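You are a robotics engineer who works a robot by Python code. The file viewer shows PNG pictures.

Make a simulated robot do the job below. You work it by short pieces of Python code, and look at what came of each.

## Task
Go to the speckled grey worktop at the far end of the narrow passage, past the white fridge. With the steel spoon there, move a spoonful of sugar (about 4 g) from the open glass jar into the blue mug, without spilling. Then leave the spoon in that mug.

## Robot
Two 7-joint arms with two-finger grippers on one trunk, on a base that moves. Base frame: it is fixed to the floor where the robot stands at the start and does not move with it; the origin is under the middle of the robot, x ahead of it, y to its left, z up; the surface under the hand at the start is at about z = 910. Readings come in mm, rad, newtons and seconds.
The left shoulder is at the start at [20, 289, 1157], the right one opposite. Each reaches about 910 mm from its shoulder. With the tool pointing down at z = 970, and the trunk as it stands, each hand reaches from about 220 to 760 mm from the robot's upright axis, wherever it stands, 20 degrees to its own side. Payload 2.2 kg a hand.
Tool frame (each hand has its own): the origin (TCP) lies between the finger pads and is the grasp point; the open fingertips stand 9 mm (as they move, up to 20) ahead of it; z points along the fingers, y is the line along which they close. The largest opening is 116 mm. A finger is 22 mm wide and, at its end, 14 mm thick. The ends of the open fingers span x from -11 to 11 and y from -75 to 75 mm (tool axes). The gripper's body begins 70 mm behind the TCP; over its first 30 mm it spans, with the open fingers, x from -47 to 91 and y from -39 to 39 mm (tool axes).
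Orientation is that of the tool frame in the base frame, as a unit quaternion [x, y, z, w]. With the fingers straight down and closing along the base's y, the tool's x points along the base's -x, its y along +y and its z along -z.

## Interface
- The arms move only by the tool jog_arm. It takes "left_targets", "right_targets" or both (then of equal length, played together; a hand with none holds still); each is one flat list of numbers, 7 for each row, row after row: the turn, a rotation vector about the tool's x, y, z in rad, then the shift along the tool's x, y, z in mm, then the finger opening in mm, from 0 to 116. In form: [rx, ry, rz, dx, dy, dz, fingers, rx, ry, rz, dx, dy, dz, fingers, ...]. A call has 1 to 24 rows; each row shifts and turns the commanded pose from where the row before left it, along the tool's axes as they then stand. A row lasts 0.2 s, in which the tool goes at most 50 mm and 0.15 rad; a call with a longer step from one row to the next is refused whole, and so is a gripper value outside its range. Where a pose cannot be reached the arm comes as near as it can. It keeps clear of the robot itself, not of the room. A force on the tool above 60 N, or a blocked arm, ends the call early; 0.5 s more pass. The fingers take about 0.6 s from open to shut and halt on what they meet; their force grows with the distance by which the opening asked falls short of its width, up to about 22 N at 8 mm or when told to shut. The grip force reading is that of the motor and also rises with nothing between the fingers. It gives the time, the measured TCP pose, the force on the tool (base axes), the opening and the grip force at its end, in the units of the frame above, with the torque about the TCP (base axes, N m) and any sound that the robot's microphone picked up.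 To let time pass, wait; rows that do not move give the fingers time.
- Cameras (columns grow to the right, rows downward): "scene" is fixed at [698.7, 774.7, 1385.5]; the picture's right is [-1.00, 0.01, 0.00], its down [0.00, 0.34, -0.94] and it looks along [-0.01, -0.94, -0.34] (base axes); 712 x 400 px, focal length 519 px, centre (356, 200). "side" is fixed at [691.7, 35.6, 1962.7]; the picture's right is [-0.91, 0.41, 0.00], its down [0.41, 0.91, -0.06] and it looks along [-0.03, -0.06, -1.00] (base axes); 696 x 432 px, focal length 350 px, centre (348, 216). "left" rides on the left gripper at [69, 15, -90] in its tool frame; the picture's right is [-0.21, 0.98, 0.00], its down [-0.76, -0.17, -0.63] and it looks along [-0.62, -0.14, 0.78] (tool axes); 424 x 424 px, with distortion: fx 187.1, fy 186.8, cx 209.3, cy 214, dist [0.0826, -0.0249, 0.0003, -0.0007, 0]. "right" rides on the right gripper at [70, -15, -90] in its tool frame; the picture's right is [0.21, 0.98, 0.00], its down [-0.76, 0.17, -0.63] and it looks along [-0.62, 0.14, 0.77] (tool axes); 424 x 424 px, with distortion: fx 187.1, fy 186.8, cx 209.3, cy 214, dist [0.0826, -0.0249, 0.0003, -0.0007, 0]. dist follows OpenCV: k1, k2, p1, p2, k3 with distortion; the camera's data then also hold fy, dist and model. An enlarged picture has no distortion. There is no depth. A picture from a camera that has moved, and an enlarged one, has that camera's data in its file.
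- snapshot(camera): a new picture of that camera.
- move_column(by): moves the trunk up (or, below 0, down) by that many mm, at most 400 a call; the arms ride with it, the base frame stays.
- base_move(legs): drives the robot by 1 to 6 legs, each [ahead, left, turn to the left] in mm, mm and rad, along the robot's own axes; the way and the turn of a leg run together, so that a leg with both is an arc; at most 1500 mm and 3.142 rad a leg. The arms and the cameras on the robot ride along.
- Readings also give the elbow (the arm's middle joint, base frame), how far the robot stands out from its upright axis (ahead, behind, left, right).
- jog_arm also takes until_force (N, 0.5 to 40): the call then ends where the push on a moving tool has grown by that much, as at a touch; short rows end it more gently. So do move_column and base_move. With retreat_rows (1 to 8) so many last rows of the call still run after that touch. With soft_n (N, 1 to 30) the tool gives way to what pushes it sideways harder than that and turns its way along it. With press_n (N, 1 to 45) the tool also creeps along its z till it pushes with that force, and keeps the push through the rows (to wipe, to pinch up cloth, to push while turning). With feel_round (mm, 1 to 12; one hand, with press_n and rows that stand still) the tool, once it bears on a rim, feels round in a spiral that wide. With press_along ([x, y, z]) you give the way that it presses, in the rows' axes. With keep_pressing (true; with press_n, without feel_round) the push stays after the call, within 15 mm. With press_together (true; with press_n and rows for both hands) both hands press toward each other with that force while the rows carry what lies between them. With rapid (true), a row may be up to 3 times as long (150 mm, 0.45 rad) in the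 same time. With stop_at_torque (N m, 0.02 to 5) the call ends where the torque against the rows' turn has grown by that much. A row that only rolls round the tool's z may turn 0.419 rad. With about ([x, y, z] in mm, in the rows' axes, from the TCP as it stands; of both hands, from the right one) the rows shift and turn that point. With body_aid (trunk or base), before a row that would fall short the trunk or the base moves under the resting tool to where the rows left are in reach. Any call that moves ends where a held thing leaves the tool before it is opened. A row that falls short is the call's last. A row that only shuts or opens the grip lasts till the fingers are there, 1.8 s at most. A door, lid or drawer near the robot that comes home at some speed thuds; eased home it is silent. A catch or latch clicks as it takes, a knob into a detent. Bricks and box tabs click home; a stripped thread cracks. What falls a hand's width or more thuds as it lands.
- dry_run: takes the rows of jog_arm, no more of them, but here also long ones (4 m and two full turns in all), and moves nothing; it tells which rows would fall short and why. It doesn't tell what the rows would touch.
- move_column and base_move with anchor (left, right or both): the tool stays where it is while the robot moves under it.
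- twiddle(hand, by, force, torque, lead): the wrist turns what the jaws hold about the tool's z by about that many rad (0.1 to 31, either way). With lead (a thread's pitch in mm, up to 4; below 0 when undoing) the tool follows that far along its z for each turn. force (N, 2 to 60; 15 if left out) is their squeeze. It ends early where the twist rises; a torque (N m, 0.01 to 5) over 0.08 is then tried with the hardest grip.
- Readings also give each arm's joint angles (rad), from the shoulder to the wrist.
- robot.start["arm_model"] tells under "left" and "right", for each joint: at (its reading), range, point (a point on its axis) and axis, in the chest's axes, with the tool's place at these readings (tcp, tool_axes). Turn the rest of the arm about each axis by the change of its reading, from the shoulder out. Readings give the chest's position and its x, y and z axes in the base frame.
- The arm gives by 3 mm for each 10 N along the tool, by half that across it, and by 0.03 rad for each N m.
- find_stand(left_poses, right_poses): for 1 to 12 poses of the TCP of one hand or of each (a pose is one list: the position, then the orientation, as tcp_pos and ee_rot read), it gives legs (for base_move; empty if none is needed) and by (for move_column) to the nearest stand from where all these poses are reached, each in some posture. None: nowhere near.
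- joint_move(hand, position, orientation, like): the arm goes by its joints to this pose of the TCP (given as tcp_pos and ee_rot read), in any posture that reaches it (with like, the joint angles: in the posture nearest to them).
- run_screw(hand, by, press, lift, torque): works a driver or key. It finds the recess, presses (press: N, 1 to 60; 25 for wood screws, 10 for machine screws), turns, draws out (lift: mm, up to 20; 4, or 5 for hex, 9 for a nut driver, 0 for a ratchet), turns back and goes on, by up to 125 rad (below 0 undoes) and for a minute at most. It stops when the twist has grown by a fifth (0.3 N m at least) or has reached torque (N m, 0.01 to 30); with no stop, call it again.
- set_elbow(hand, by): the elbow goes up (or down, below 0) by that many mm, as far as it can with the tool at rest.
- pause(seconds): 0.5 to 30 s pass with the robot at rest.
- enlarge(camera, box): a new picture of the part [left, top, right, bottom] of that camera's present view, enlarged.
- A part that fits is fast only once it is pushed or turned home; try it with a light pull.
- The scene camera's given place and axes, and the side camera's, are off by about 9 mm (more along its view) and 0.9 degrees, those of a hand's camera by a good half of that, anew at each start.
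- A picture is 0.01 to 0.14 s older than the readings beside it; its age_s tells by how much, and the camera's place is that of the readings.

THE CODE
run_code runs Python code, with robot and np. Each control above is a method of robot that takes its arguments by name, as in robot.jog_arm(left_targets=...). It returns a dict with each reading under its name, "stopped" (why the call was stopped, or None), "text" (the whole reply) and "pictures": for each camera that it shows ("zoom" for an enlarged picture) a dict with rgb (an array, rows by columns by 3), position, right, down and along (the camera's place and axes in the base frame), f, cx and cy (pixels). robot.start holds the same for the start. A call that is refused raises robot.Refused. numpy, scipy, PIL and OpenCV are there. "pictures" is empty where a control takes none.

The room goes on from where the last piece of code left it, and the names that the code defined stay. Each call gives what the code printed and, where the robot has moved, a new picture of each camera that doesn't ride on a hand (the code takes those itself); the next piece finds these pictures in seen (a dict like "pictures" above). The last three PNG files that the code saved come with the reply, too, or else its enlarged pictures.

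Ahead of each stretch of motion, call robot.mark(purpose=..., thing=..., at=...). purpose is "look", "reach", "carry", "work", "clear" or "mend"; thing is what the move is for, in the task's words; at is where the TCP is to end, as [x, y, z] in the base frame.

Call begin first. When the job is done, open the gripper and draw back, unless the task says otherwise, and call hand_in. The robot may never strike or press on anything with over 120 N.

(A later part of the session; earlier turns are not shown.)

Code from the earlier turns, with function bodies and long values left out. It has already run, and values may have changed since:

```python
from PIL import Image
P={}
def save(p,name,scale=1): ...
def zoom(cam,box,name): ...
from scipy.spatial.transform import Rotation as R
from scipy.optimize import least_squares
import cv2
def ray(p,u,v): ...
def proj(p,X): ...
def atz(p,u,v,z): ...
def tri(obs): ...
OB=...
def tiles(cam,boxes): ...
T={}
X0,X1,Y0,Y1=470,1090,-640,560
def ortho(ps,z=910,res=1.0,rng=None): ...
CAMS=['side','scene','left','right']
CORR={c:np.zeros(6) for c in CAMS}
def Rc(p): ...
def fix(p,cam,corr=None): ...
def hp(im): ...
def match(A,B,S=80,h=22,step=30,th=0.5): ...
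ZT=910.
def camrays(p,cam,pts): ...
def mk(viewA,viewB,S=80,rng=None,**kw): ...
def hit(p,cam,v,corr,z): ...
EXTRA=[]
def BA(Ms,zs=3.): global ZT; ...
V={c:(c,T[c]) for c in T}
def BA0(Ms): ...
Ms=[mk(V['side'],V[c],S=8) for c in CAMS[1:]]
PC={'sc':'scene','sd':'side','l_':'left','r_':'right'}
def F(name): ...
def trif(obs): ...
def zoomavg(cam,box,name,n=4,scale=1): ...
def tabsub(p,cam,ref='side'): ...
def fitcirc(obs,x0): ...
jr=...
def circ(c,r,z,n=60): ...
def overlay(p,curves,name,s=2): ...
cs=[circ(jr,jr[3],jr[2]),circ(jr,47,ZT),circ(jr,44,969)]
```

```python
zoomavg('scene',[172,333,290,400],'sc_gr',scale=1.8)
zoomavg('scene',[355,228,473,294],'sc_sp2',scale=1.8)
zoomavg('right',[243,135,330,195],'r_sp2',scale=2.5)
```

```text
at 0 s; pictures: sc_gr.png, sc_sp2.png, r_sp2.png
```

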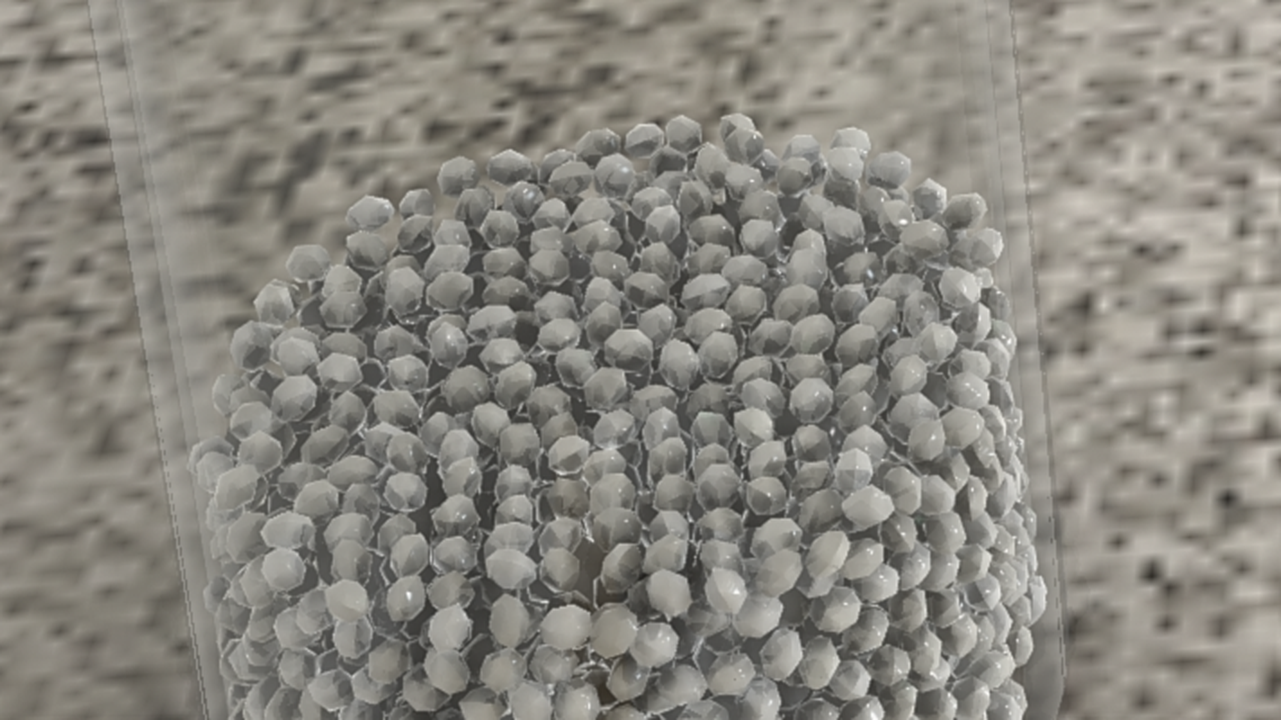

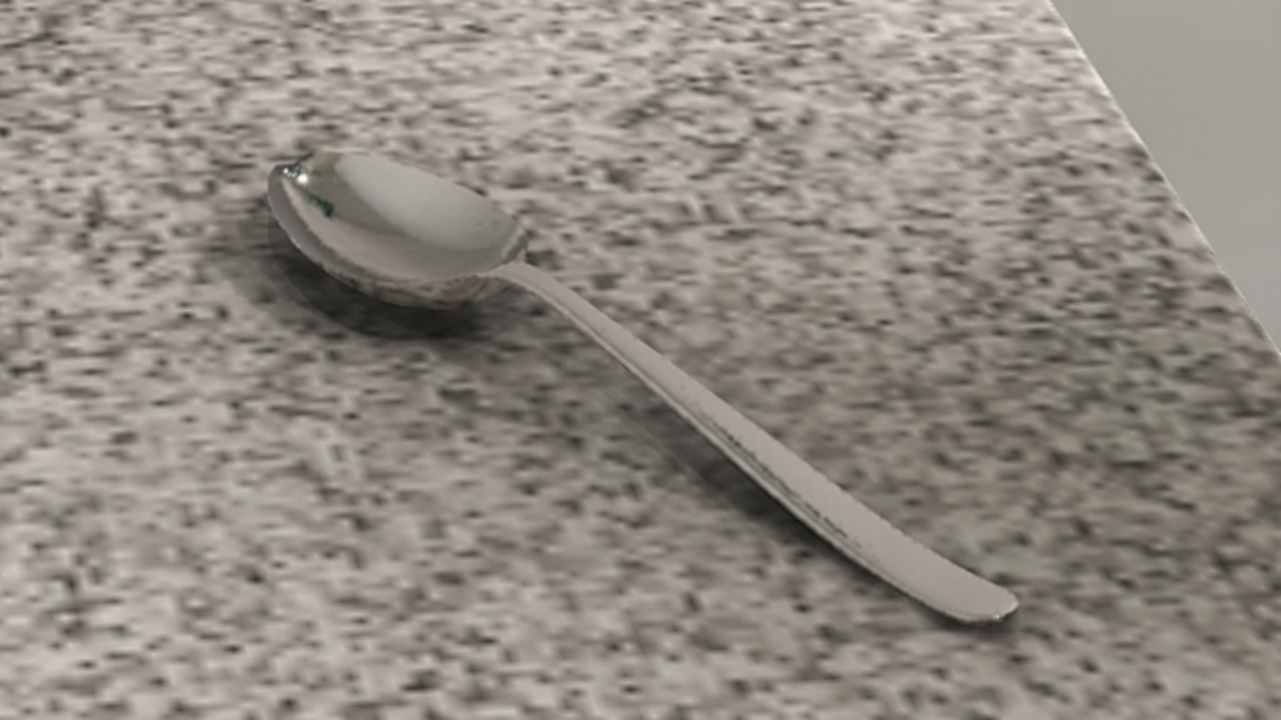

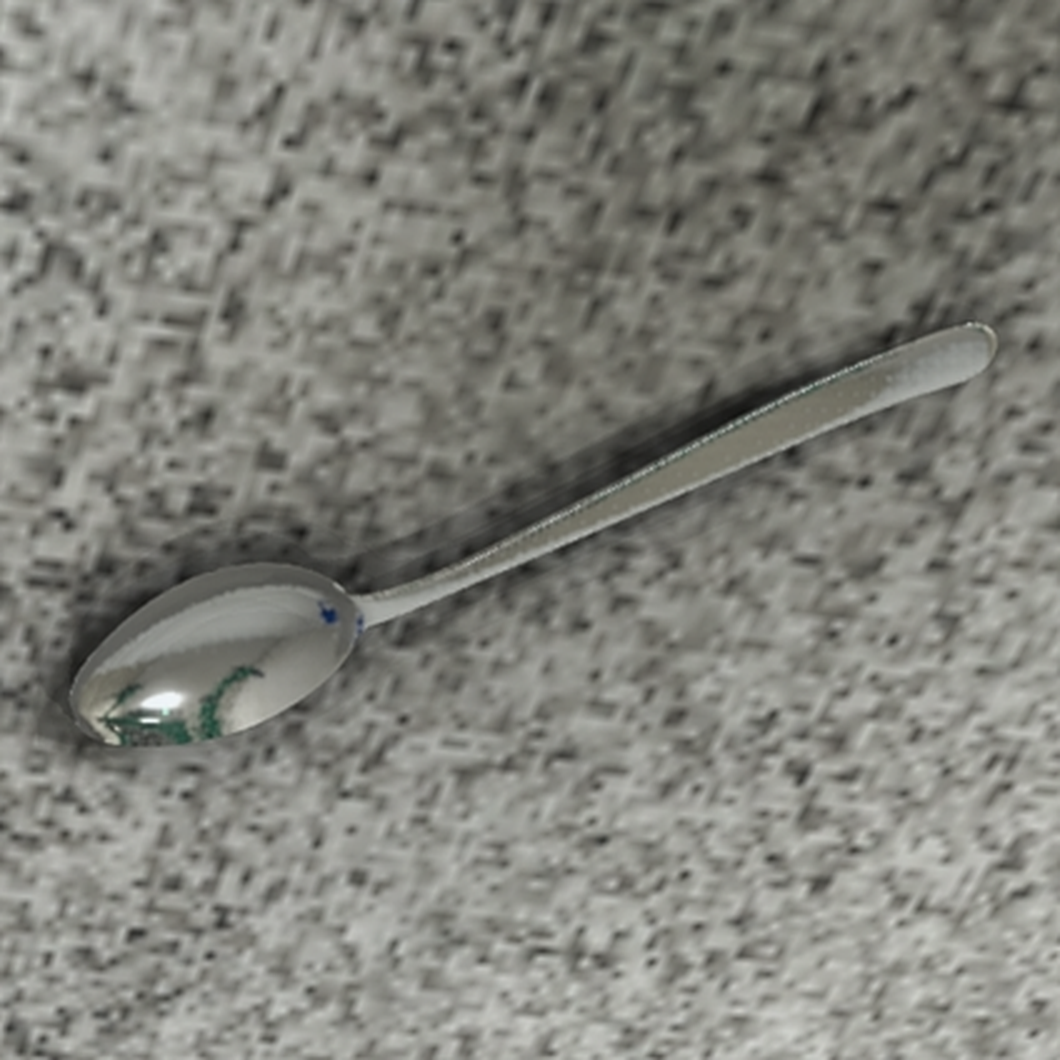

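```python
sd0=fix(robot.start['pictures']['side'],'side');sc0=fix(robot.start['pictures']['scene'],'scene')
for n,uv in dict(corner=(117,93),rightfront=(292,5),edge1=(372,143),edge2=(428,238),edge3=(497,357),edge4=(535,430),back=(289,430),lid=(393,386)).items(): print(n,atz(sd0,*uv,ZT))
E=np.array([541.2,-26.6,918]);TIP=np.array([653,-176.7,926.5])
zoomavg('side',[380,140,480,260],'sd_base',scale=1.5)
zoomavg('side',[312,160,400,220],'sd_sp2',scale=1.8)
```

```text
corner [1134.24 -671.02  914.96]
rightfront [ 533.97 -720.55  914.96]
edge1 [ 484.31 -217.09  914.96]
edge2 [449.31 113.13 914.96]
edge3 [410.51 506.78 914.96]
edge4 [399.   733.56 914.96]
back [1039.64  447.31  914.96]
lid [720.02 457.81 914.96]
at 0 s; pictures: sd_base.png, sd_sp2.png
```

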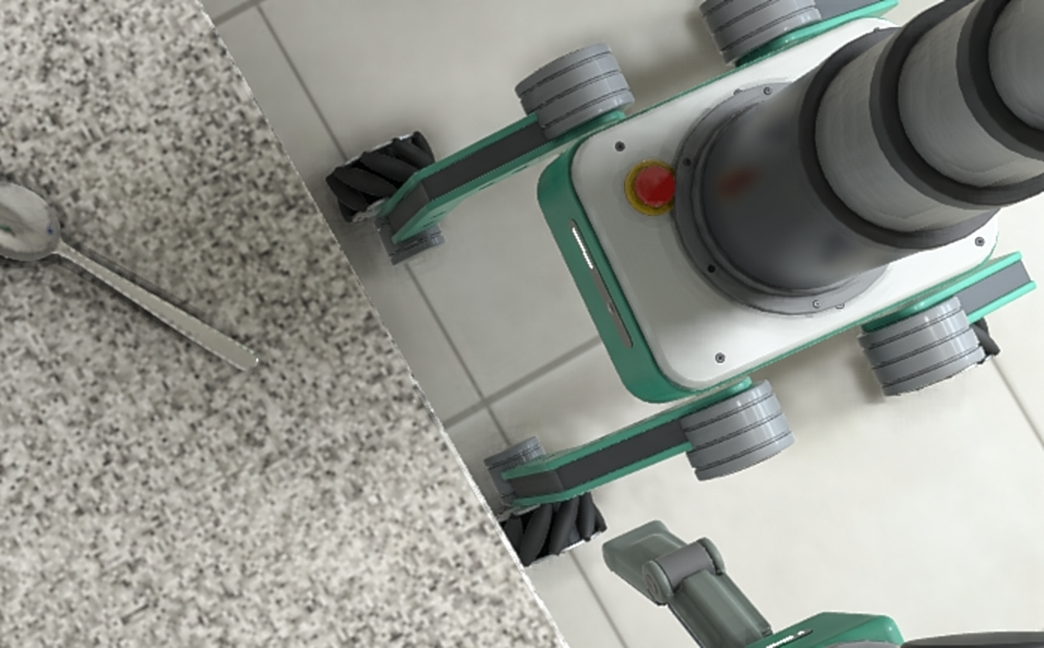

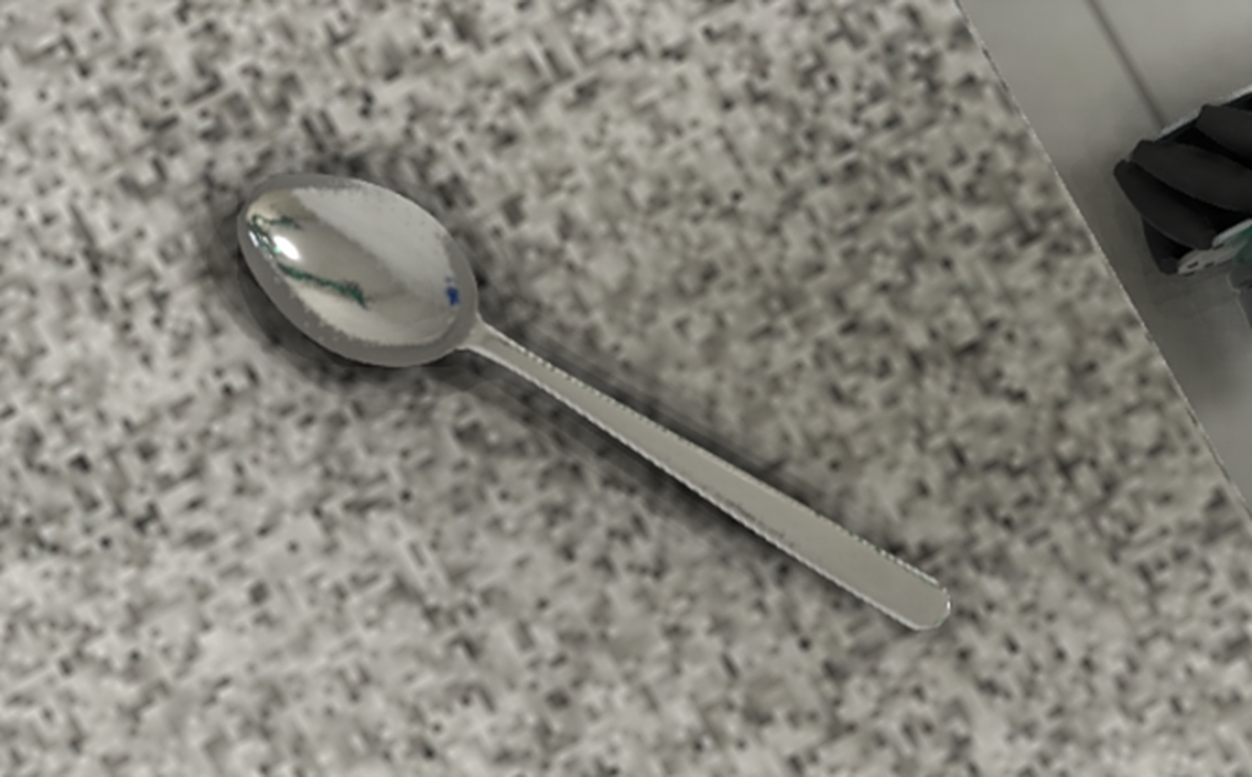

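```python
print('wheel',[atz(F('sd_base'),327/1.5,178/1.5,z) for z in (50,70)])
e=atz(F('sd_sp2'),942/1.8,616/1.8,918.5);t=atz(F('sd_sp2'),245/1.8,205/1.8,926.5);nk=atz(F('sd_sp2'),472/1.8,333/1.8,929.5)
ax=(nk-e)*[1,1,0];ax/=np.linalg.norm(ax);nrm=np.cross([0,0,1],ax)
print(e,nk,t,np.degrees(np.arctan2(ax[1],ax[0])),(t-e)@ax,(t-e)@nrm,(nk-e)@ax)
def onplane(p,u,v,off=0):
    o,d=ray(p,u,v);return o+d*(((e+off*nrm)-o)@nrm)/(d@nrm)
def edges(name,s,z):
    pass
for (a,b) in [((935,582),(908,627)),((880,548),(853,594)),((800,503),(776,543)),((700,447),(680,480)),((600,390),(585,415)),((510,340),(498,362)),((420,198),(335,355))]:
    A=atz(F('sd_sp2'),a[0]/1.8,a[1]/1.8,922);B=atz(F('sd_sp2'),b[0]/1.8,b[1]/1.8,922);print('w',((A+B)/2-e)@ax,(A-e)@nrm,(B-e)@nrm)
for uv in [(995,340),(950,356),(900,373),(850,393),(800,415),(700,459),(600,505),(500,555),(430,590),(365,613),(78,725)]:
    X=onplane(F('r_sp2'),uv[0]/2.5,uv[1]/2.5);print('r',(X-e)@ax,X[2]-ZT)
for uv in [(1002,613),(950,589),(900,556),(850,520),(800,481),(700,403),(600,326),(550,287),(510,267),(272,170)]:
    X=onplane(F('sc_sp2'),uv[0]/1.8,uv[1]/1.8);print('sc',(X-e)@ax,X[2]-ZT)
AM=robot.start['arm_model']
def fk(h,q,chest):
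    m=AM[h];Rm=np.eye(3);tt=np.zeros(3);pts=[];axs=[]
    for i in range(7):
        p=np.array(m['point'][i]);a=np.array(m['axis'][i]);a=a/np.linalg.norm(a)
        pts.append(Rm@p+tt);axs.append(Rm@a)
        Ri=R.from_rotvec(a*(q[i]-m['at'][i])).as_matrix()
        tt=tt+Rm@(p-Ri@p);Rm=Rm@Ri
    cp,cR=chest
    return cR@(Rm@np.array(m['tcp'])+tt)+cp,cR@Rm@np.array(m['tool_axes']).T,np.array(pts)@cR.T+cp,np.array(axs)@cR.T
def chest_of(r): return np.array(r['chest position']),np.array(r['chest axes']).T
S=robot.start
for h in ('left','right'): print(fk(h,S[h+'_joint angles'],chest_of(S))[:2],S[h+'_tcp_pos'])
```

```text
wheel [array([ 275.53, -220.38,   50.  ]), array([ 279.83, -217.75,   70.  ])]
[542.38 -26.9  918.5 ] [ 615.7  -128.88  929.5 ] [ 651.29 -177.48  926.5 ] -54.28413185316451 185.8412683121087 0.5255613048178162 125.59709542299281
w 5.50510077351806 -5.466417254680316 6.668359585232
w 20.261207086075732 -5.832153776009819 6.508378706015792
w 41.36844996236419 -5.473753552778352 5.325881254797977
w 67.71028252222533 -4.975075332814795 3.965924788062981
w 94.17460053127796 -4.675921109670709 2.0861913096808578
w 117.77948507026514 -4.145686047543544 1.6686428284837749
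w 151.68669096549604 -22.098602072320098 19.36445599862136
r -1.794004373653501 1.008206421018599
r 6.346959632891999 0.77793520083776
r 15.373050080403827 0.23250151361037297
r 24.939749815425266 0.7932100508202211
r 34.869165993004934 2.1013726783419315
r 54.928770186203224 4.744148855623621
r 75.49777092358913 8.16793136133083
r 96.73213622954222 13.117223611616623
r 111.68543195703143 16.602528191902252
r 124.7593448506929 16.331969247931397
r 185.5705500985756 19.0981738148638
sc -0.3916081941747771 2.9402556411049545
sc 11.501243795273423 1.9647248253498901
sc 23.277487900559702 2.8340435195642613
sc 35.30660799757746 4.276493140122284
sc 47.588985849460556 6.307294629445096
sc 72.83936038296945 10.482259675056753
sc 99.04048518054482 14.621856604525533
sc 112.52146591781228 16.848995204812013
sc 123.43451818789627 16.455938400259697
sc 192.36603479789343 9.396495138503155
(array([ 486.81,  180.13, 1280.12]), array([[-1.,  0.,  0.],
       [ 0.,  1., -0.],
       [-0., -0., -1.]])) [492.1, 179.5, 1277.5]
(array([ 496.44, -308.31, 1288.4 ]), array([[-1.,  0.,  0.],
       [ 0.,  1.,  0.],
       [-0.,  0., -1.]])) [501.0, -308.8, 1286.3]
at 0 s; pictures: none, as the robot has not moved
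```

```python
def Rz(d): return R.from_euler('z',d,degrees=True).as_matrix()
def Ry(d): return R.from_euler('y',d,degrees=True).as_matrix()
def Rx(d): return R.from_euler('x',d,degrees=True).as_matrix()
DOWN=np.diag([-1.,1,-1])
def spoonR(psi,pitch=0,roll=0): return Rz(psi)@Ry(pitch)@Rx(roll)@DOWN      # spoon points to heading psi, tip down by pitch
def sideR(head,p): return Rz(head)@Ry(-(90-p))@DOWN                           # fingers level toward heading, p deg down
def ik(h,pos,Rm,q0,chest,w=0.02):
    rg=np.array(AM[h]['range'])
    def f(q):
        p,M,_,_=fk(h,q,chest)
        return np.r_[(p-pos)/10,R.from_matrix(M@Rm.T).as_rotvec()*20,(q-q0)*w]
    s=least_squares(f,np.clip(q0,rg[:,0]+.02,rg[:,1]-.02),bounds=(rg[:,0]+.01,rg[:,1]-.01))
    p,M,pts,_=fk(h,s.x,chest)
    return s.x,np.linalg.norm(p-pos),pts
def track(h,keys,q,chest,n=8):
    p0,R0=fk(h,q,chest)[:2]
    for name,p1,R1 in keys:
        p1=np.array(p1,float);rv=R.from_matrix(R1@R0.T).as_rotvec()
        for t in np.linspace(0,1,n+1)[1:]:
            q,err,pts=ik(h,p0+(p1-p0)*t,R.from_rotvec(rv*t).as_matrix()@R0,q,chest)
        print(h,name,q,'err %.1f'%err,'elbow',pts[3].round(),'wrist',pts[5].round(),'ext %.0f'%np.linalg.norm(pts[5]-pts[1]));p0,R0=p1,R1
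    return q
ch=(np.array([144,10,1155.]),Rz(5.5))
RK=[('grasp',e+ax*40+[0,0,17],spoonR(-54.3)),('mid',[650,-200,1100],spoonR(20)),('pre',[740,-230,1130],spoonR(90,30)),('dig',[740,-70,1085],spoonR(90,40)),('out',[740,-230,1090],spoonR(90,0)),('mug',[815,-385,1060],spoonR(90,0)),('rel',[815,-300,1055],spoonR(90,57))]
track('right',RK,np.array(S['right_joint angles']),ch)
LK=[('pre',[730,253,1045],sideR(0,10)),('grasp',[866,253,1020],sideR(0,10)),('tilt',[745,0,1060],Rx(50)@sideR(0,10))]
track('left',LK,np.array(S['left_joint angles']),ch)
def pose(p,M): return list(map(float,p))+list(map(float,R.from_matrix(M).as_quat()))
r=robot.find_stand(left_poses=[pose(p,M) for _,p,M in LK],right_poses=[pose(p,M) for _,p,M in RK]);print(r['text'])
```

```text
right grasp [ 2.56 -0.39  0.25  1.98  0.36 -0.52  1.15] err 0.0 elbow [ 379. -110. 1420.] wrist [ 566.  -59. 1143.] ext 436
right mid [ 2.69  0.16  0.23  1.77 -0.28 -0.98  0.05] err 0.0 elbow [ 374. -307. 1469.] wrist [ 650. -200. 1308.] ext 493
right pre [ 2.43  0.05  0.35  1.31 -0.76 -1.43 -0.99] err 0.0 elbow [ 447. -257. 1413.] wrist [ 740. -126. 1310.] ext 593
right dig [ 2.18 -0.31  0.39  0.93 -0.71 -1.67 -0.88] err 0.0 elbow [ 472. -123. 1328.] wrist [ 740.   63. 1244.] ext 654
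right out [ 2.41  0.37  0.47  1.42 -0.62 -1.2  -1.08] err 0.0 elbow [ 448. -368. 1395.] wrist [ 740. -230. 1298.] ext 572
right mug [ 2.19  0.5   0.43  0.98 -0.66 -1.33 -1.44] err 0.0 elbow [ 483. -411. 1322.] wrist [ 815. -385. 1268.] ext 647
right rel [ 2.06 -0.09  0.12  0.99 -1.01 -1.5  -1.01] err 0.0 elbow [ 515. -206. 1301.] wrist [ 815. -126. 1168.] ext 645
left pre [ 2.4  -0.39 -0.    2.1   0.13  1.09  0.26] err 0.0 elbow [ 394.  185. 1384.] wrist [ 526.  253. 1081.] ext 403
left grasp [ 2.14 -0.33 -0.1   1.57  0.12  0.81  0.2 ] err 0.0 elbow [ 449.  213. 1315.] wrist [ 662.  253. 1056.] ext 541
left tilt [ 2.2  -0.39  0.7   1.62  0.79  1.29 -1.54] err 0.0 elbow [ 425.  169. 1332.] wrist [ 541.  -28. 1083.] ext 528
legs: [[150.0, 0.0, 0.0], [0.0, 0.0, 0.262]]
by: 100.0
at 0 s; pictures: scene, side
```

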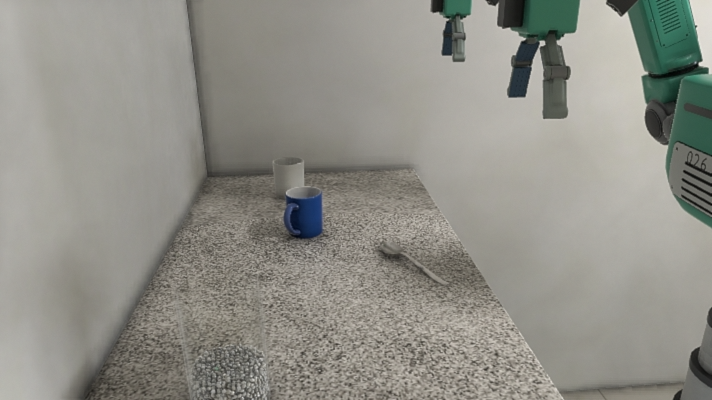

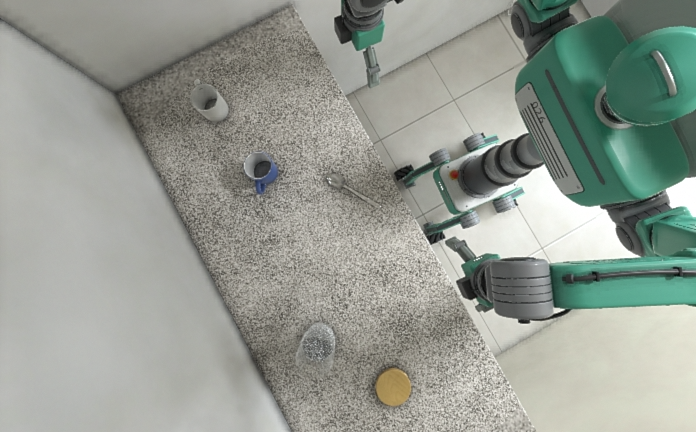

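```python
def rows_from(p0,R0,seq):
    out=[];p=np.array(p0,float);M=R0
    for p1,R1,w in seq:
        p1=np.array(p1,float)
        out+=list(R.from_matrix(M.T@R1).as_rotvec())+list(M.T@(p1-p))+[w];p,M=p1,R1
    return [float(x) for x in out]
LAST=[robot.start]
def cur(h):
    r=LAST[0];return np.array(r[h+'_tcp_pos'],float),R.from_quat(r[h+'_ee_rot']).as_matrix()
def emu(keys,b=(145,0),hd=5.5,dz=0):
    Mi=Rz(-hd);return [(Mi@(np.array(p,float)-[b[0],b[1],dz]),Mi@M,50) for _,p,M in keys]
RK=[('grasp',e+ax*40+[0,0,17],spoonR(-54.3)),('mid',[650,-200,1100],spoonR(20)),('pre',[750,-240,1130],spoonR(90,20)),('dig',[750,-90,1085],spoonR(90,25)),('out',[750,-240,1090],spoonR(90,0)),('mug',[815,-385,1060],spoonR(90,0)),('rel',[815,-300,1055],spoonR(90,57))]
LK=[('pre',[740,253,1045],sideR(0,12)),('grasp',[866,253,1013],sideR(0,12)),('tilt',[755,0,1060],Rx(58)@sideR(0,12))]
for hd in (5.5,):
    print(robot.dry_run(right_targets=rows_from(*cur('right'),emu(RK,hd=hd)))['text'])
    print(robot.dry_run(left_targets=rows_from(*cur('left'),emu(LK,hd=hd)))['text'])
    LK2=LK+[LK[-1]]*4
    r=robot.dry_run(left_targets=rows_from(*cur('left'),emu(LK2,hd=hd)),right_targets=rows_from(*cur('right'),emu(RK,hd=hd)));print(r['text'],r.keys())
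```

```text
every row is in reach
every row is in reach
left hand would fall short: row 3 (row 3: the arm would meet the robot's body; short by 52.0 mm and 0.175 rad; the last pose is in reach with the trunk moved by 50.0 mm; with body_aid the robot looks for a place from which the rows are in reach) dict_keys(['stopped', 'text', 'left hand would fall short', 'pictures'])
at 0 s; pictures: scene, side
```

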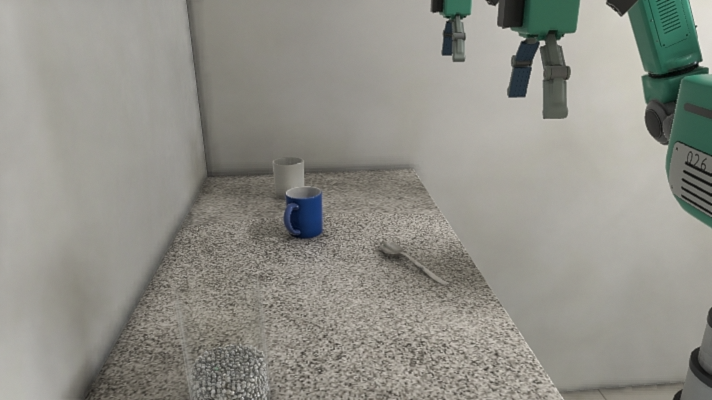

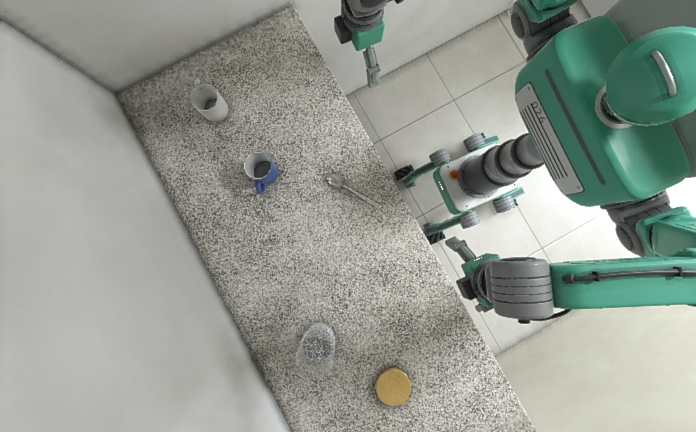

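```python
HG=98.;JH=163.;EXT=17.
def hv(psi): return np.array([np.cos(np.radians(psi)),np.sin(np.radians(psi)),0])
ZV=np.array([0,0,1.])
def jarframe(psi,th):
    t=np.radians(th);a=-np.sin(t)*hv(psi)+np.cos(t)*ZV;u=np.cos(t)*hv(psi)+np.sin(t)*ZV;return a,u
def leftpose(M,psi,th):
    a,u=jarframe(psi,th);Rm=Rz(psi-90)@Rx(th)@sideR(0,12)
    return np.array(M)-a*(JH-HG)+5*Rm[:,2],Rm
TIPT=np.array([-146,0,EXT-12.])
def bytip(tip,psi,pitch,roll=0):
    Rm=spoonR(psi,pitch,roll);return np.array(tip)-Rm@TIPT,Rm
def test(M,psi,th=58,hd=5.5,dz=0):
    a,u=jarframe(psi,th);M=np.array(M,float)
    RK=[('grasp',e+ax*40+[0,0,17],spoonR(-54.3)),('grasp',e+ax*40+[0,0,17],spoonR(-54.3)),('pre',*bytip(M+20*a-10*u,psi,22)),('dig',*bytip(M-122*a-5*u,psi,22)),('lift',*bytip(M-112*a+20*u,psi,8)),('out',*bytip(M+20*a+0*u,psi,0)),('mug',*bytip([815,-250,1030],90,0)),('rel',[815,-300,1055],spoonR(90,57))]
    LK=[('pre',[740,253,1045],sideR(0,12)),('grasp',[866,253,1013],sideR(0,12))]+[('tilt',*leftpose(M,psi,th))]*4+[('grasp',[866,253,1013],sideR(0,12))]*2
    r=robot.dry_run(left_targets=rows_from(*cur('left'),emu(LK,hd=hd,dz=dz)),right_targets=rows_from(*cur('right'),emu(RK,hd=hd,dz=dz)));print(M,psi,dz,r['text'][:260])
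for psi in (70,80,90):
    for M in ([770,-40,1090],[770,0,1090],[800,20,1090]):
        test(M,psi)
```

```text
[ 770.  -40. 1090.] 70 0 every row is in reach
[ 770.    0. 1090.] 70 0 every row is in reach
[ 800.   20. 1090.] 70 0 right hand would fall short: row 4 (row 4: the arm is stretched; short by 33.0 mm and 0.0 rad; another posture of the arm reaches the last pose; with body_aid the robot looks for a place from which the rows are in reach)
[ 770.  -40. 1090.] 80 0 every row is in reach
[ 770.    0. 1090.] 80 0 every row is in reach
[ 800.   20. 1090.] 80 0 left hand would fall short: row 3 (row 3: the arm would meet the robot's body; short by 71.0 mm and 0.384 rad; another posture of the arm reaches the last pose; with body_aid the robot looks for a place from which the rows are in reach)
right hand would fall s
[ 770.  -40. 1090.] 90 0 every row is in reach
[ 770.    0. 1090.] 90 0 every row is in reach
[ 800.   20. 1090.] 90 0 left hand would fall short: row 3 (row 3: the arm would meet the robot's body; short by 100.0 mm and 0.524 rad; another posture of the arm reaches the last pose; with body_aid the robot looks for a place from which the rows are in reach)
right hand would fall
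at 0 s; pictures: scene, side
```

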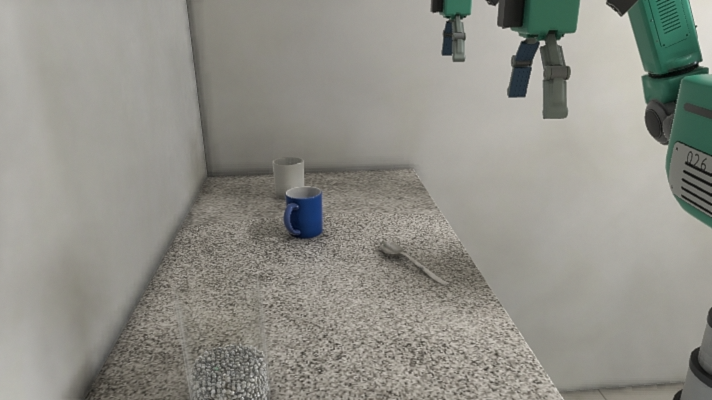

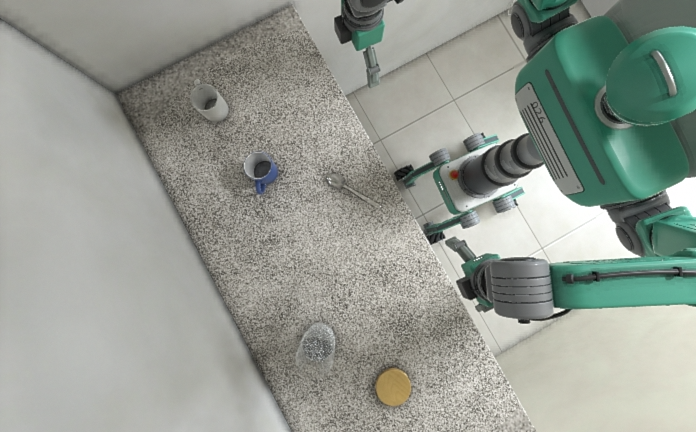

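```python
def show(r):
    LAST[0]=r
    print('t',r['time'],'stopped',r['stopped'])
    for h in ('left','right'):
        print(h,r[h+'_tcp_pos'],r[h+'_ee_rot'],'F',r[h+'_contact_force'],'M',r[h+'_moment'],'w',r[h+'_width'],'gf',r[h+'_finger_force'],'\n   q',r[h+'_joint angles'],'elbow',r[h+'_elbow'])
    print('base',r['robot x, y, heading'],'chest',r['chest position'])
    ks=set(k for k in r if k not in robot.start)
    for k in ks: print(k,':',r[k])
robot.mark(purpose='reach',thing='speckled grey worktop',at=[672,-252,1286])
r=robot.base_move(legs=[[145,0,0.096]]);show(r);print(r['text'])
```

```text
t 2.0 stopped None
left [617.8, 234.4, 1278.8] [-0.048, 0.999, 0.0, -0.001] F [0.0, -0.3, -0.1] M [0.0, -0.03, 0.01] w 114.5 gf 0.1 
   q [2.803, 0.042, 0.37, 1.367, -0.159, -1.471, 0.354] elbow [286.4, 315.5, 1489.6]
right [673.7, -252.8, 1286.2] [-0.049, 0.999, 0.0, 0.0] F [0.8, 0.3, -0.4] M [0.05, 0.01, -0.02] w 114.4 gf 0.1 
   q [2.838, 0.028, -0.019, 1.354, -0.021, -1.482, -0.024] elbow [335.2, -277.1, 1494.6]
base [147.3, 5.6, 0.098] chest [148.5, 6.7, 1154.8]
time: 2.0
left_tcp_pos: [617.8, 234.4, 1278.8]
left_ee_rot: [-0.048, 0.999, 0.0, -0.001]
left_contact_force: [0.0, -0.3, -0.1]
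left_moment: [0.0, -0.03, 0.01]
left_width: 114.5
left_finger_force: 0.1
left_joint angles: [2.803, 0.042, 0.37, 1.367, -0.159, -1.471, 0.354]
left_elbow: [286.4, 315.5, 1489.6]
right_tcp_pos: [673.7, -252.8, 1286.2]
right_ee_rot: [-0.049, 0.999, 0.0, 0.0]
right_contact_force: [0.8, 0.3, -0.4]
right_moment: [0.05, 0.01, -0.02]
right_width: 114.4
right_finger_force: 0.1
right_joint angles: [2.838, 0.028, -0.019, 1.354, -0.021, -1.482, -0.024]
right_elbow: [335.2, -277.1, 1494.6]
trunk travel left (down, up): [-300.0, 190.0]
robot x, y, heading: [147.3, 5.6, 0.098]
stands out: [547.0, 309.0, 358.0, 384.0]
chest position: [148.5, 6.7, 1154.8]
chest axes: [[0.9952, 0.0976, -0.003], [-0.0976, 0.9952, 0.0005], [0.003, -0.0002, 1.0]]
at 2 s; pictures: scene, side
```

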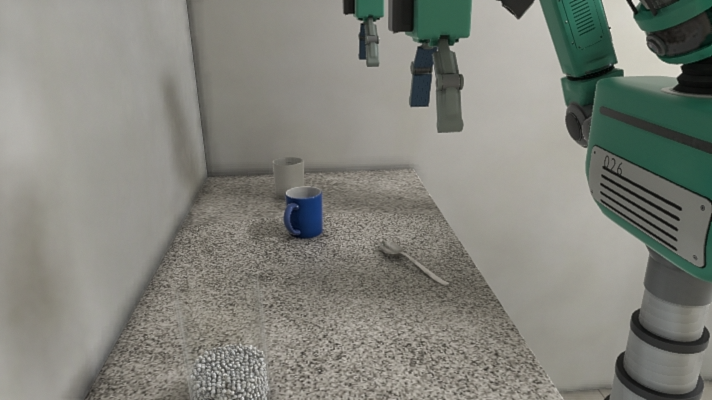

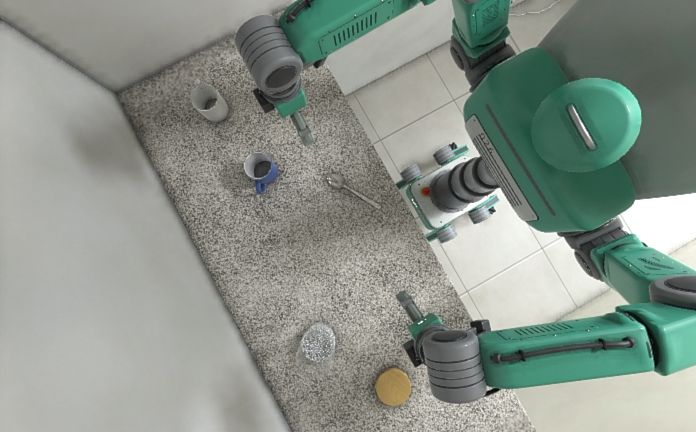

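```python
def handview(c):
    return (c,tiles(c,[(x,y,x+150,y+150) for x in (0,137,274) for y in (10,150)]))
V['left1']=handview('left');V['right1']=handview('right')
M1=[mk(V['side'],V[k],S=15) for k in ('left1','right1')]
for m in M1:
    d=hit(m['pa'],m['ca'],m['va'],CORR,ZT)-hit(m['pb'],m['cb'],m['vb'],CORR,ZT);print(np.percentile(d[:,:2],[10,50,90],axis=0))
def ease(n,a=0.3):
    t=(np.arange(n)+.5)/n;v=np.minimum(1,np.minimum(t,1-t)/a);v=np.sin(v*np.pi/2)**1.3;return np.cumsum(v)/v.sum()
def lin(p0,R0,w0,p1,R1,w1,n,a=0.3):
    rv=R.from_matrix(R1@R0.T).as_rotvec();p0=np.array(p0,float);p1=np.array(p1,float)
    return [(p0+(p1-p0)*s,R.from_rotvec(rv*s).as_matrix()@R0,w0+(w1-w0)*s) for s in ease(n,a)]
def chk(rows):
    a=np.array(rows).reshape(-1,7);return len(a),np.linalg.norm(a[:,:3],axis=1).max().round(3),np.linalg.norm(a[:,3:6],axis=1).max().round(1)
def go(left=None,right=None,dry=False,**kw):
    args={}
    for h,s in (('left',left),('right',right)):
        if s is not None: args[h+'_targets']=rows_from(*cur(h),s);print(h,chk(args[h+'_targets']))
    if dry: r=robot.dry_run(**args);print(r['text']);return r
    r=robot.jog_arm(**args,**kw);show(r);return r
GS=e+ax*42;GS[2]=ZT
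JC=np.array([jr[0],jr[1],ZT+HG]);RL=sideR(-10,12)
sr=lin(*cur('right'),114,GS+[0,0,EXT+45],spoonR(-54.3),36,15)
sl=lin(*cur('left'),116,JC-RL[:,2]*95,RL,116,15)
go(sl,sr,dry=True);
```

```text
side left 446 [-2.19 -0.43  0.  ] 0.9610183537006378
side right 445 [-1.59  0.39  0.  ] 0.9746482968330383
[[-2.73 -0.82]
 [-2.19 -0.43]
 [-1.89 -0.25]]
[[-1.88 -0.32]
 [-1.59  0.39]
 [-0.97  0.97]]
left (15, np.float64(0.123), np.float64(25.8))
right (15, np.float64(0.093), np.float64(33.6))
every row is in reach
at 2 s; pictures: scene, side, 110_zoom.png, 111_zoom.png, 112_zoom.png
```

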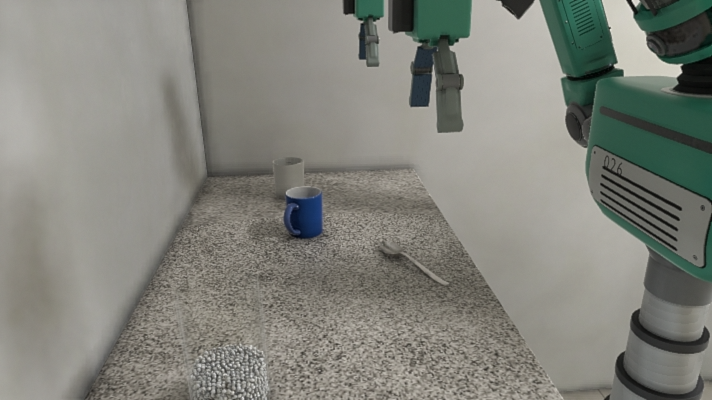

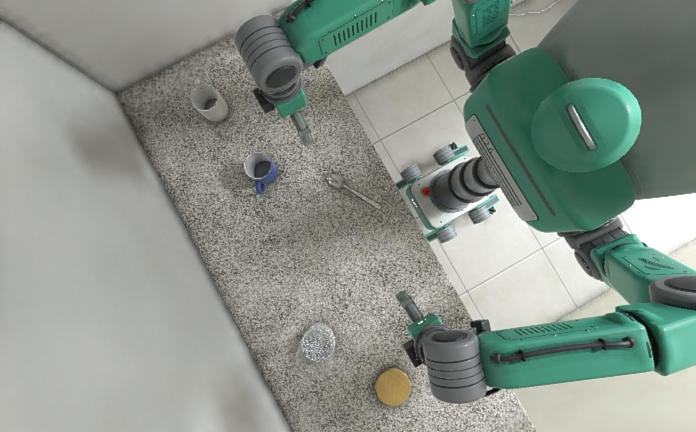

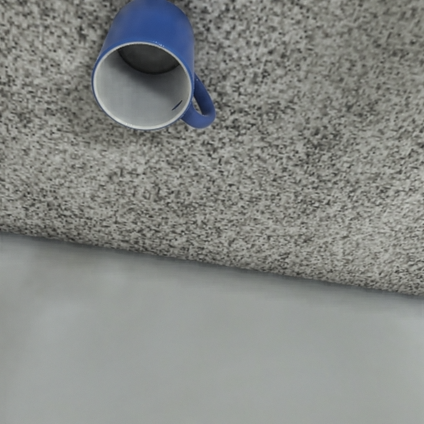

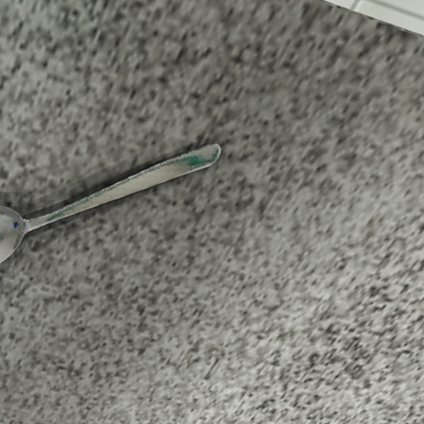

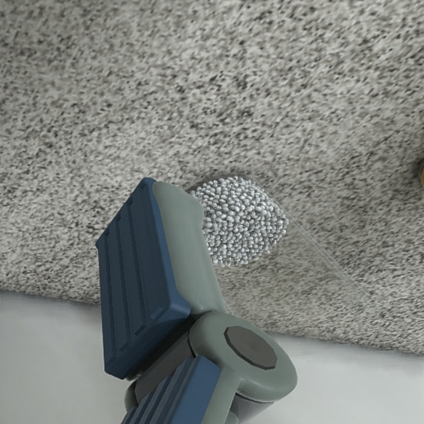

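```python
robot.mark(purpose='reach',thing='steel spoon (right hand) and glass jar (left hand)',at=[float(x) for x in sr[-1][0]])
r=go(sl,sr)
print(sl[-1][0],sr[-1][0])
for c in ['left','right']:
    p=robot.snapshot(camera=c)['pictures'][c]; P[c[0]+'_2']=p; save(p,c+'2.png',2)
```

```text
left (15, np.float64(0.123), np.float64(25.8))
right (15, np.float64(0.093), np.float64(33.6))
t 6.1 stopped None
left [768.4, 268.0, 1032.8] [0.069, 0.774, -0.054, 0.627] F [-0.4, 0.5, 0.4] M [-0.01, 0.02, -0.02] w 114.5 gf 0.1 
   q [2.337, -0.171, -0.026, 1.993, -0.218, 1.058, 0.206] elbow [420.3, 262.3, 1381.7]
right [566.9, -59.1, 978.5] [0.457, 0.89, -0.001, 0.0] F [0.7, 0.7, 0.5] M [0.01, -0.03, 0.05] w 34.6 gf 0.1 
   q [2.639, -0.222, 0.379, 2.007, 0.0, -0.586, 1.484] elbow [379.7, -169.4, 1446.8]
base [147.3, 5.6, 0.098] chest [150.4, 8.9, 1154.3]
left joints allow a turn about the tool's z of : [0.349, -5.411]
right joints allow a turn about the tool's z of : [0.524, -5.411]
[ 769.39  268.74 1032.71] [566.9  -61.   976.96]
at 6 s; pictures: scene, side, left2.png, right2.png
```

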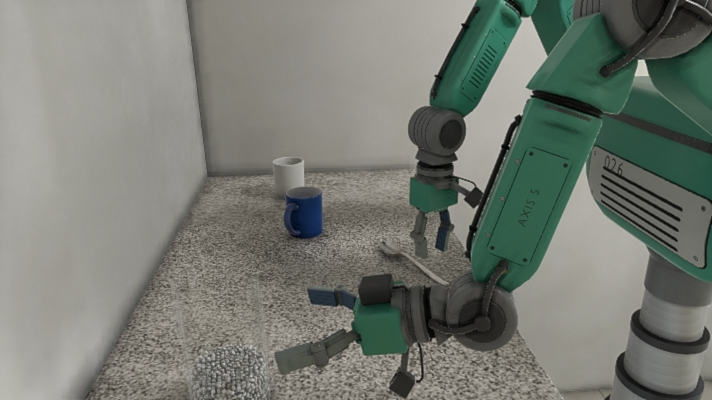

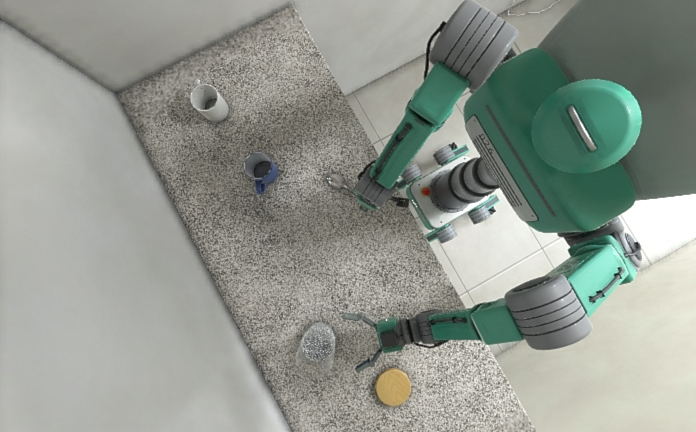

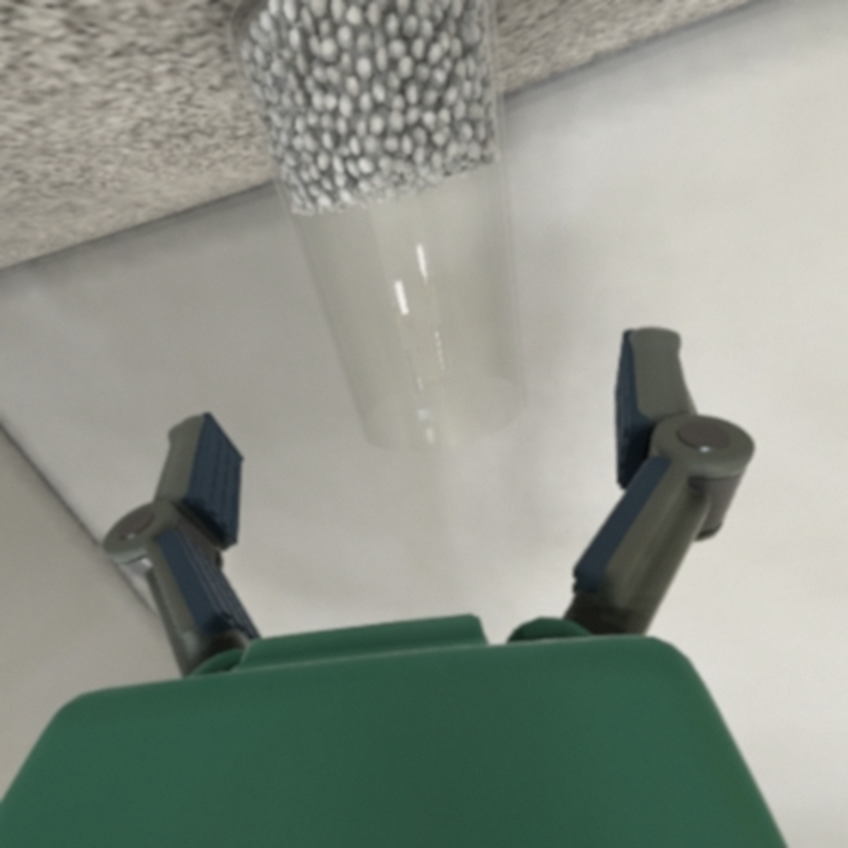

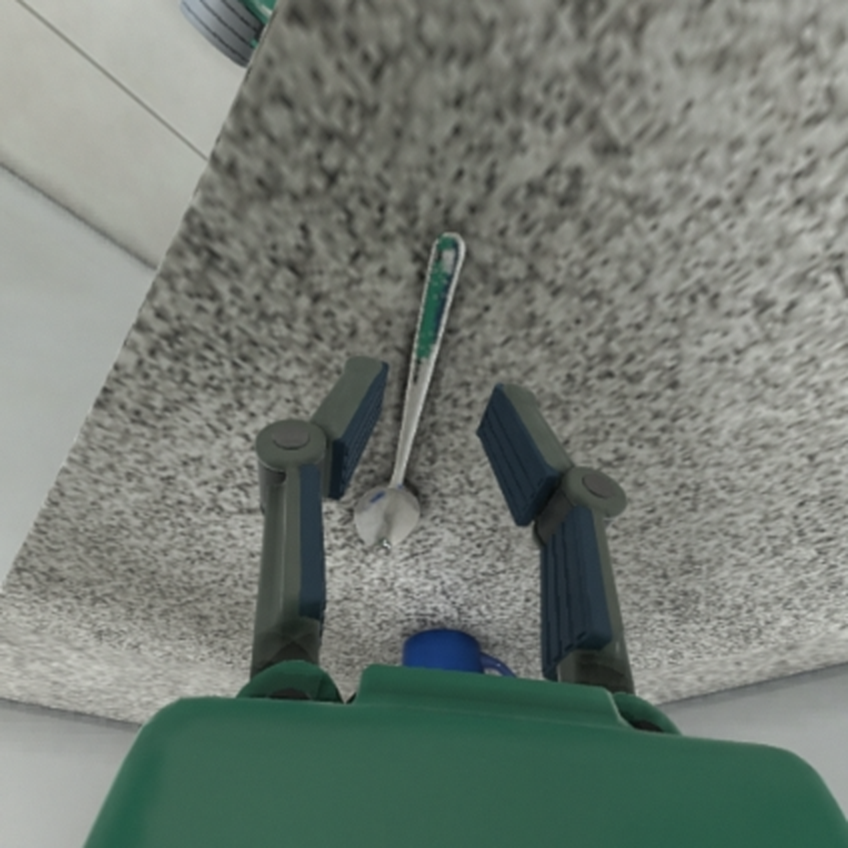

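```python
print(r['text'][-900:])
p0,R0=cur('left')
for d in (0.3,0.6,1.1,1.5):
    print(d,robot.dry_run(left_targets=[0,0,d,0,0,0,116])['text'])
V['right2']=('right',tiles('right',[(x,y,x+150,y+150) for x in (0,137,274) for y in (0,120)]))
V['left2']=('left',tiles('left',[(x,0,x+140,140) for x in (0,240)]))
M2=[mk(V['side'],V['right2'],S=12,rng=(440,760,-260,200),step=15,h=15,th=0.7)]
M2.append(mk(V['side'],V['left2'],S=20,rng=(740,1060,-100,500),step=15,h=18,th=0.6))
for m in M2:
    d=hit(m['pa'],m['ca'],m['va'],CORR,ZT)-hit(m['pb'],m['cb'],m['vb'],CORR,ZT);print(np.percentile(d[:,:2],[10,50,90],axis=0))
zoomavg('scene',[260,255,460,400],'sc_lh',n=1,scale=1.5)
zoomavg('scene',[370,165,500,295],'sc_rh',n=1,scale=1.5)
zoomavg('right',[150,100,290,290],'r_f2',n=1,scale=2.4)
```

```text
left_contact_force: [-0.4, 0.5, 0.4]
left_moment: [-0.01, 0.02, -0.02]
left_width: 114.5
left_finger_force: 0.1
left_joint angles: [2.337, -0.171, -0.026, 1.993, -0.218, 1.058, 0.206]
left_elbow: [420.3, 262.3, 1381.7]
right_tcp_pos: [566.9, -59.1, 978.5]
right_ee_rot: [0.457, 0.89, -0.001, 0.0]
right_contact_force: [0.7, 0.7, 0.5]
right_moment: [0.01, -0.03, 0.05]
right_width: 34.6
right_finger_force: 0.1
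right_joint angles: [2.639, -0.222, 0.379, 2.007, 0.0, -0.586, 1.484]
right_elbow: [379.7, -169.4, 1446.8]
left joints allow a turn about the tool's z of: [0.349, -5.411]
right joints allow a turn about the tool's z of: [0.524, -5.411]
trunk travel left (down, up): [-300.0, 190.0]
robot x, y, heading: [147.3, 5.6, 0.098]
stands out: [675.0, 310.0, 356.0, 356.0]
chest position: [150.4, 8.9, 1154.3]
chest axes: [[0.9952, 0.0976, -0.0039], [-0.0976, 0.9952, -0.0007], [0.0038, 0.001, 1.0]]
0.3 every row is in reach
0.6 every row is in reach
1.1 every row is in reach
1.5 every row is in reach
side right 156 [-1.76 -0.73  0.  ] 0.935479998588562
side left 163 [ 5.96 -4.42  0.  ] 0.9262301921844482
[[-3.58 -5.56]
 [-1.76 -0.73]
 [ 2.15  1.02]]
[[ 4.68 -5.07]
 [ 5.96 -4.42]
 [10.24  1.77]]
at 6 s; pictures: scene, side, sc_lh.png, sc_rh.png, r_f2.png
```

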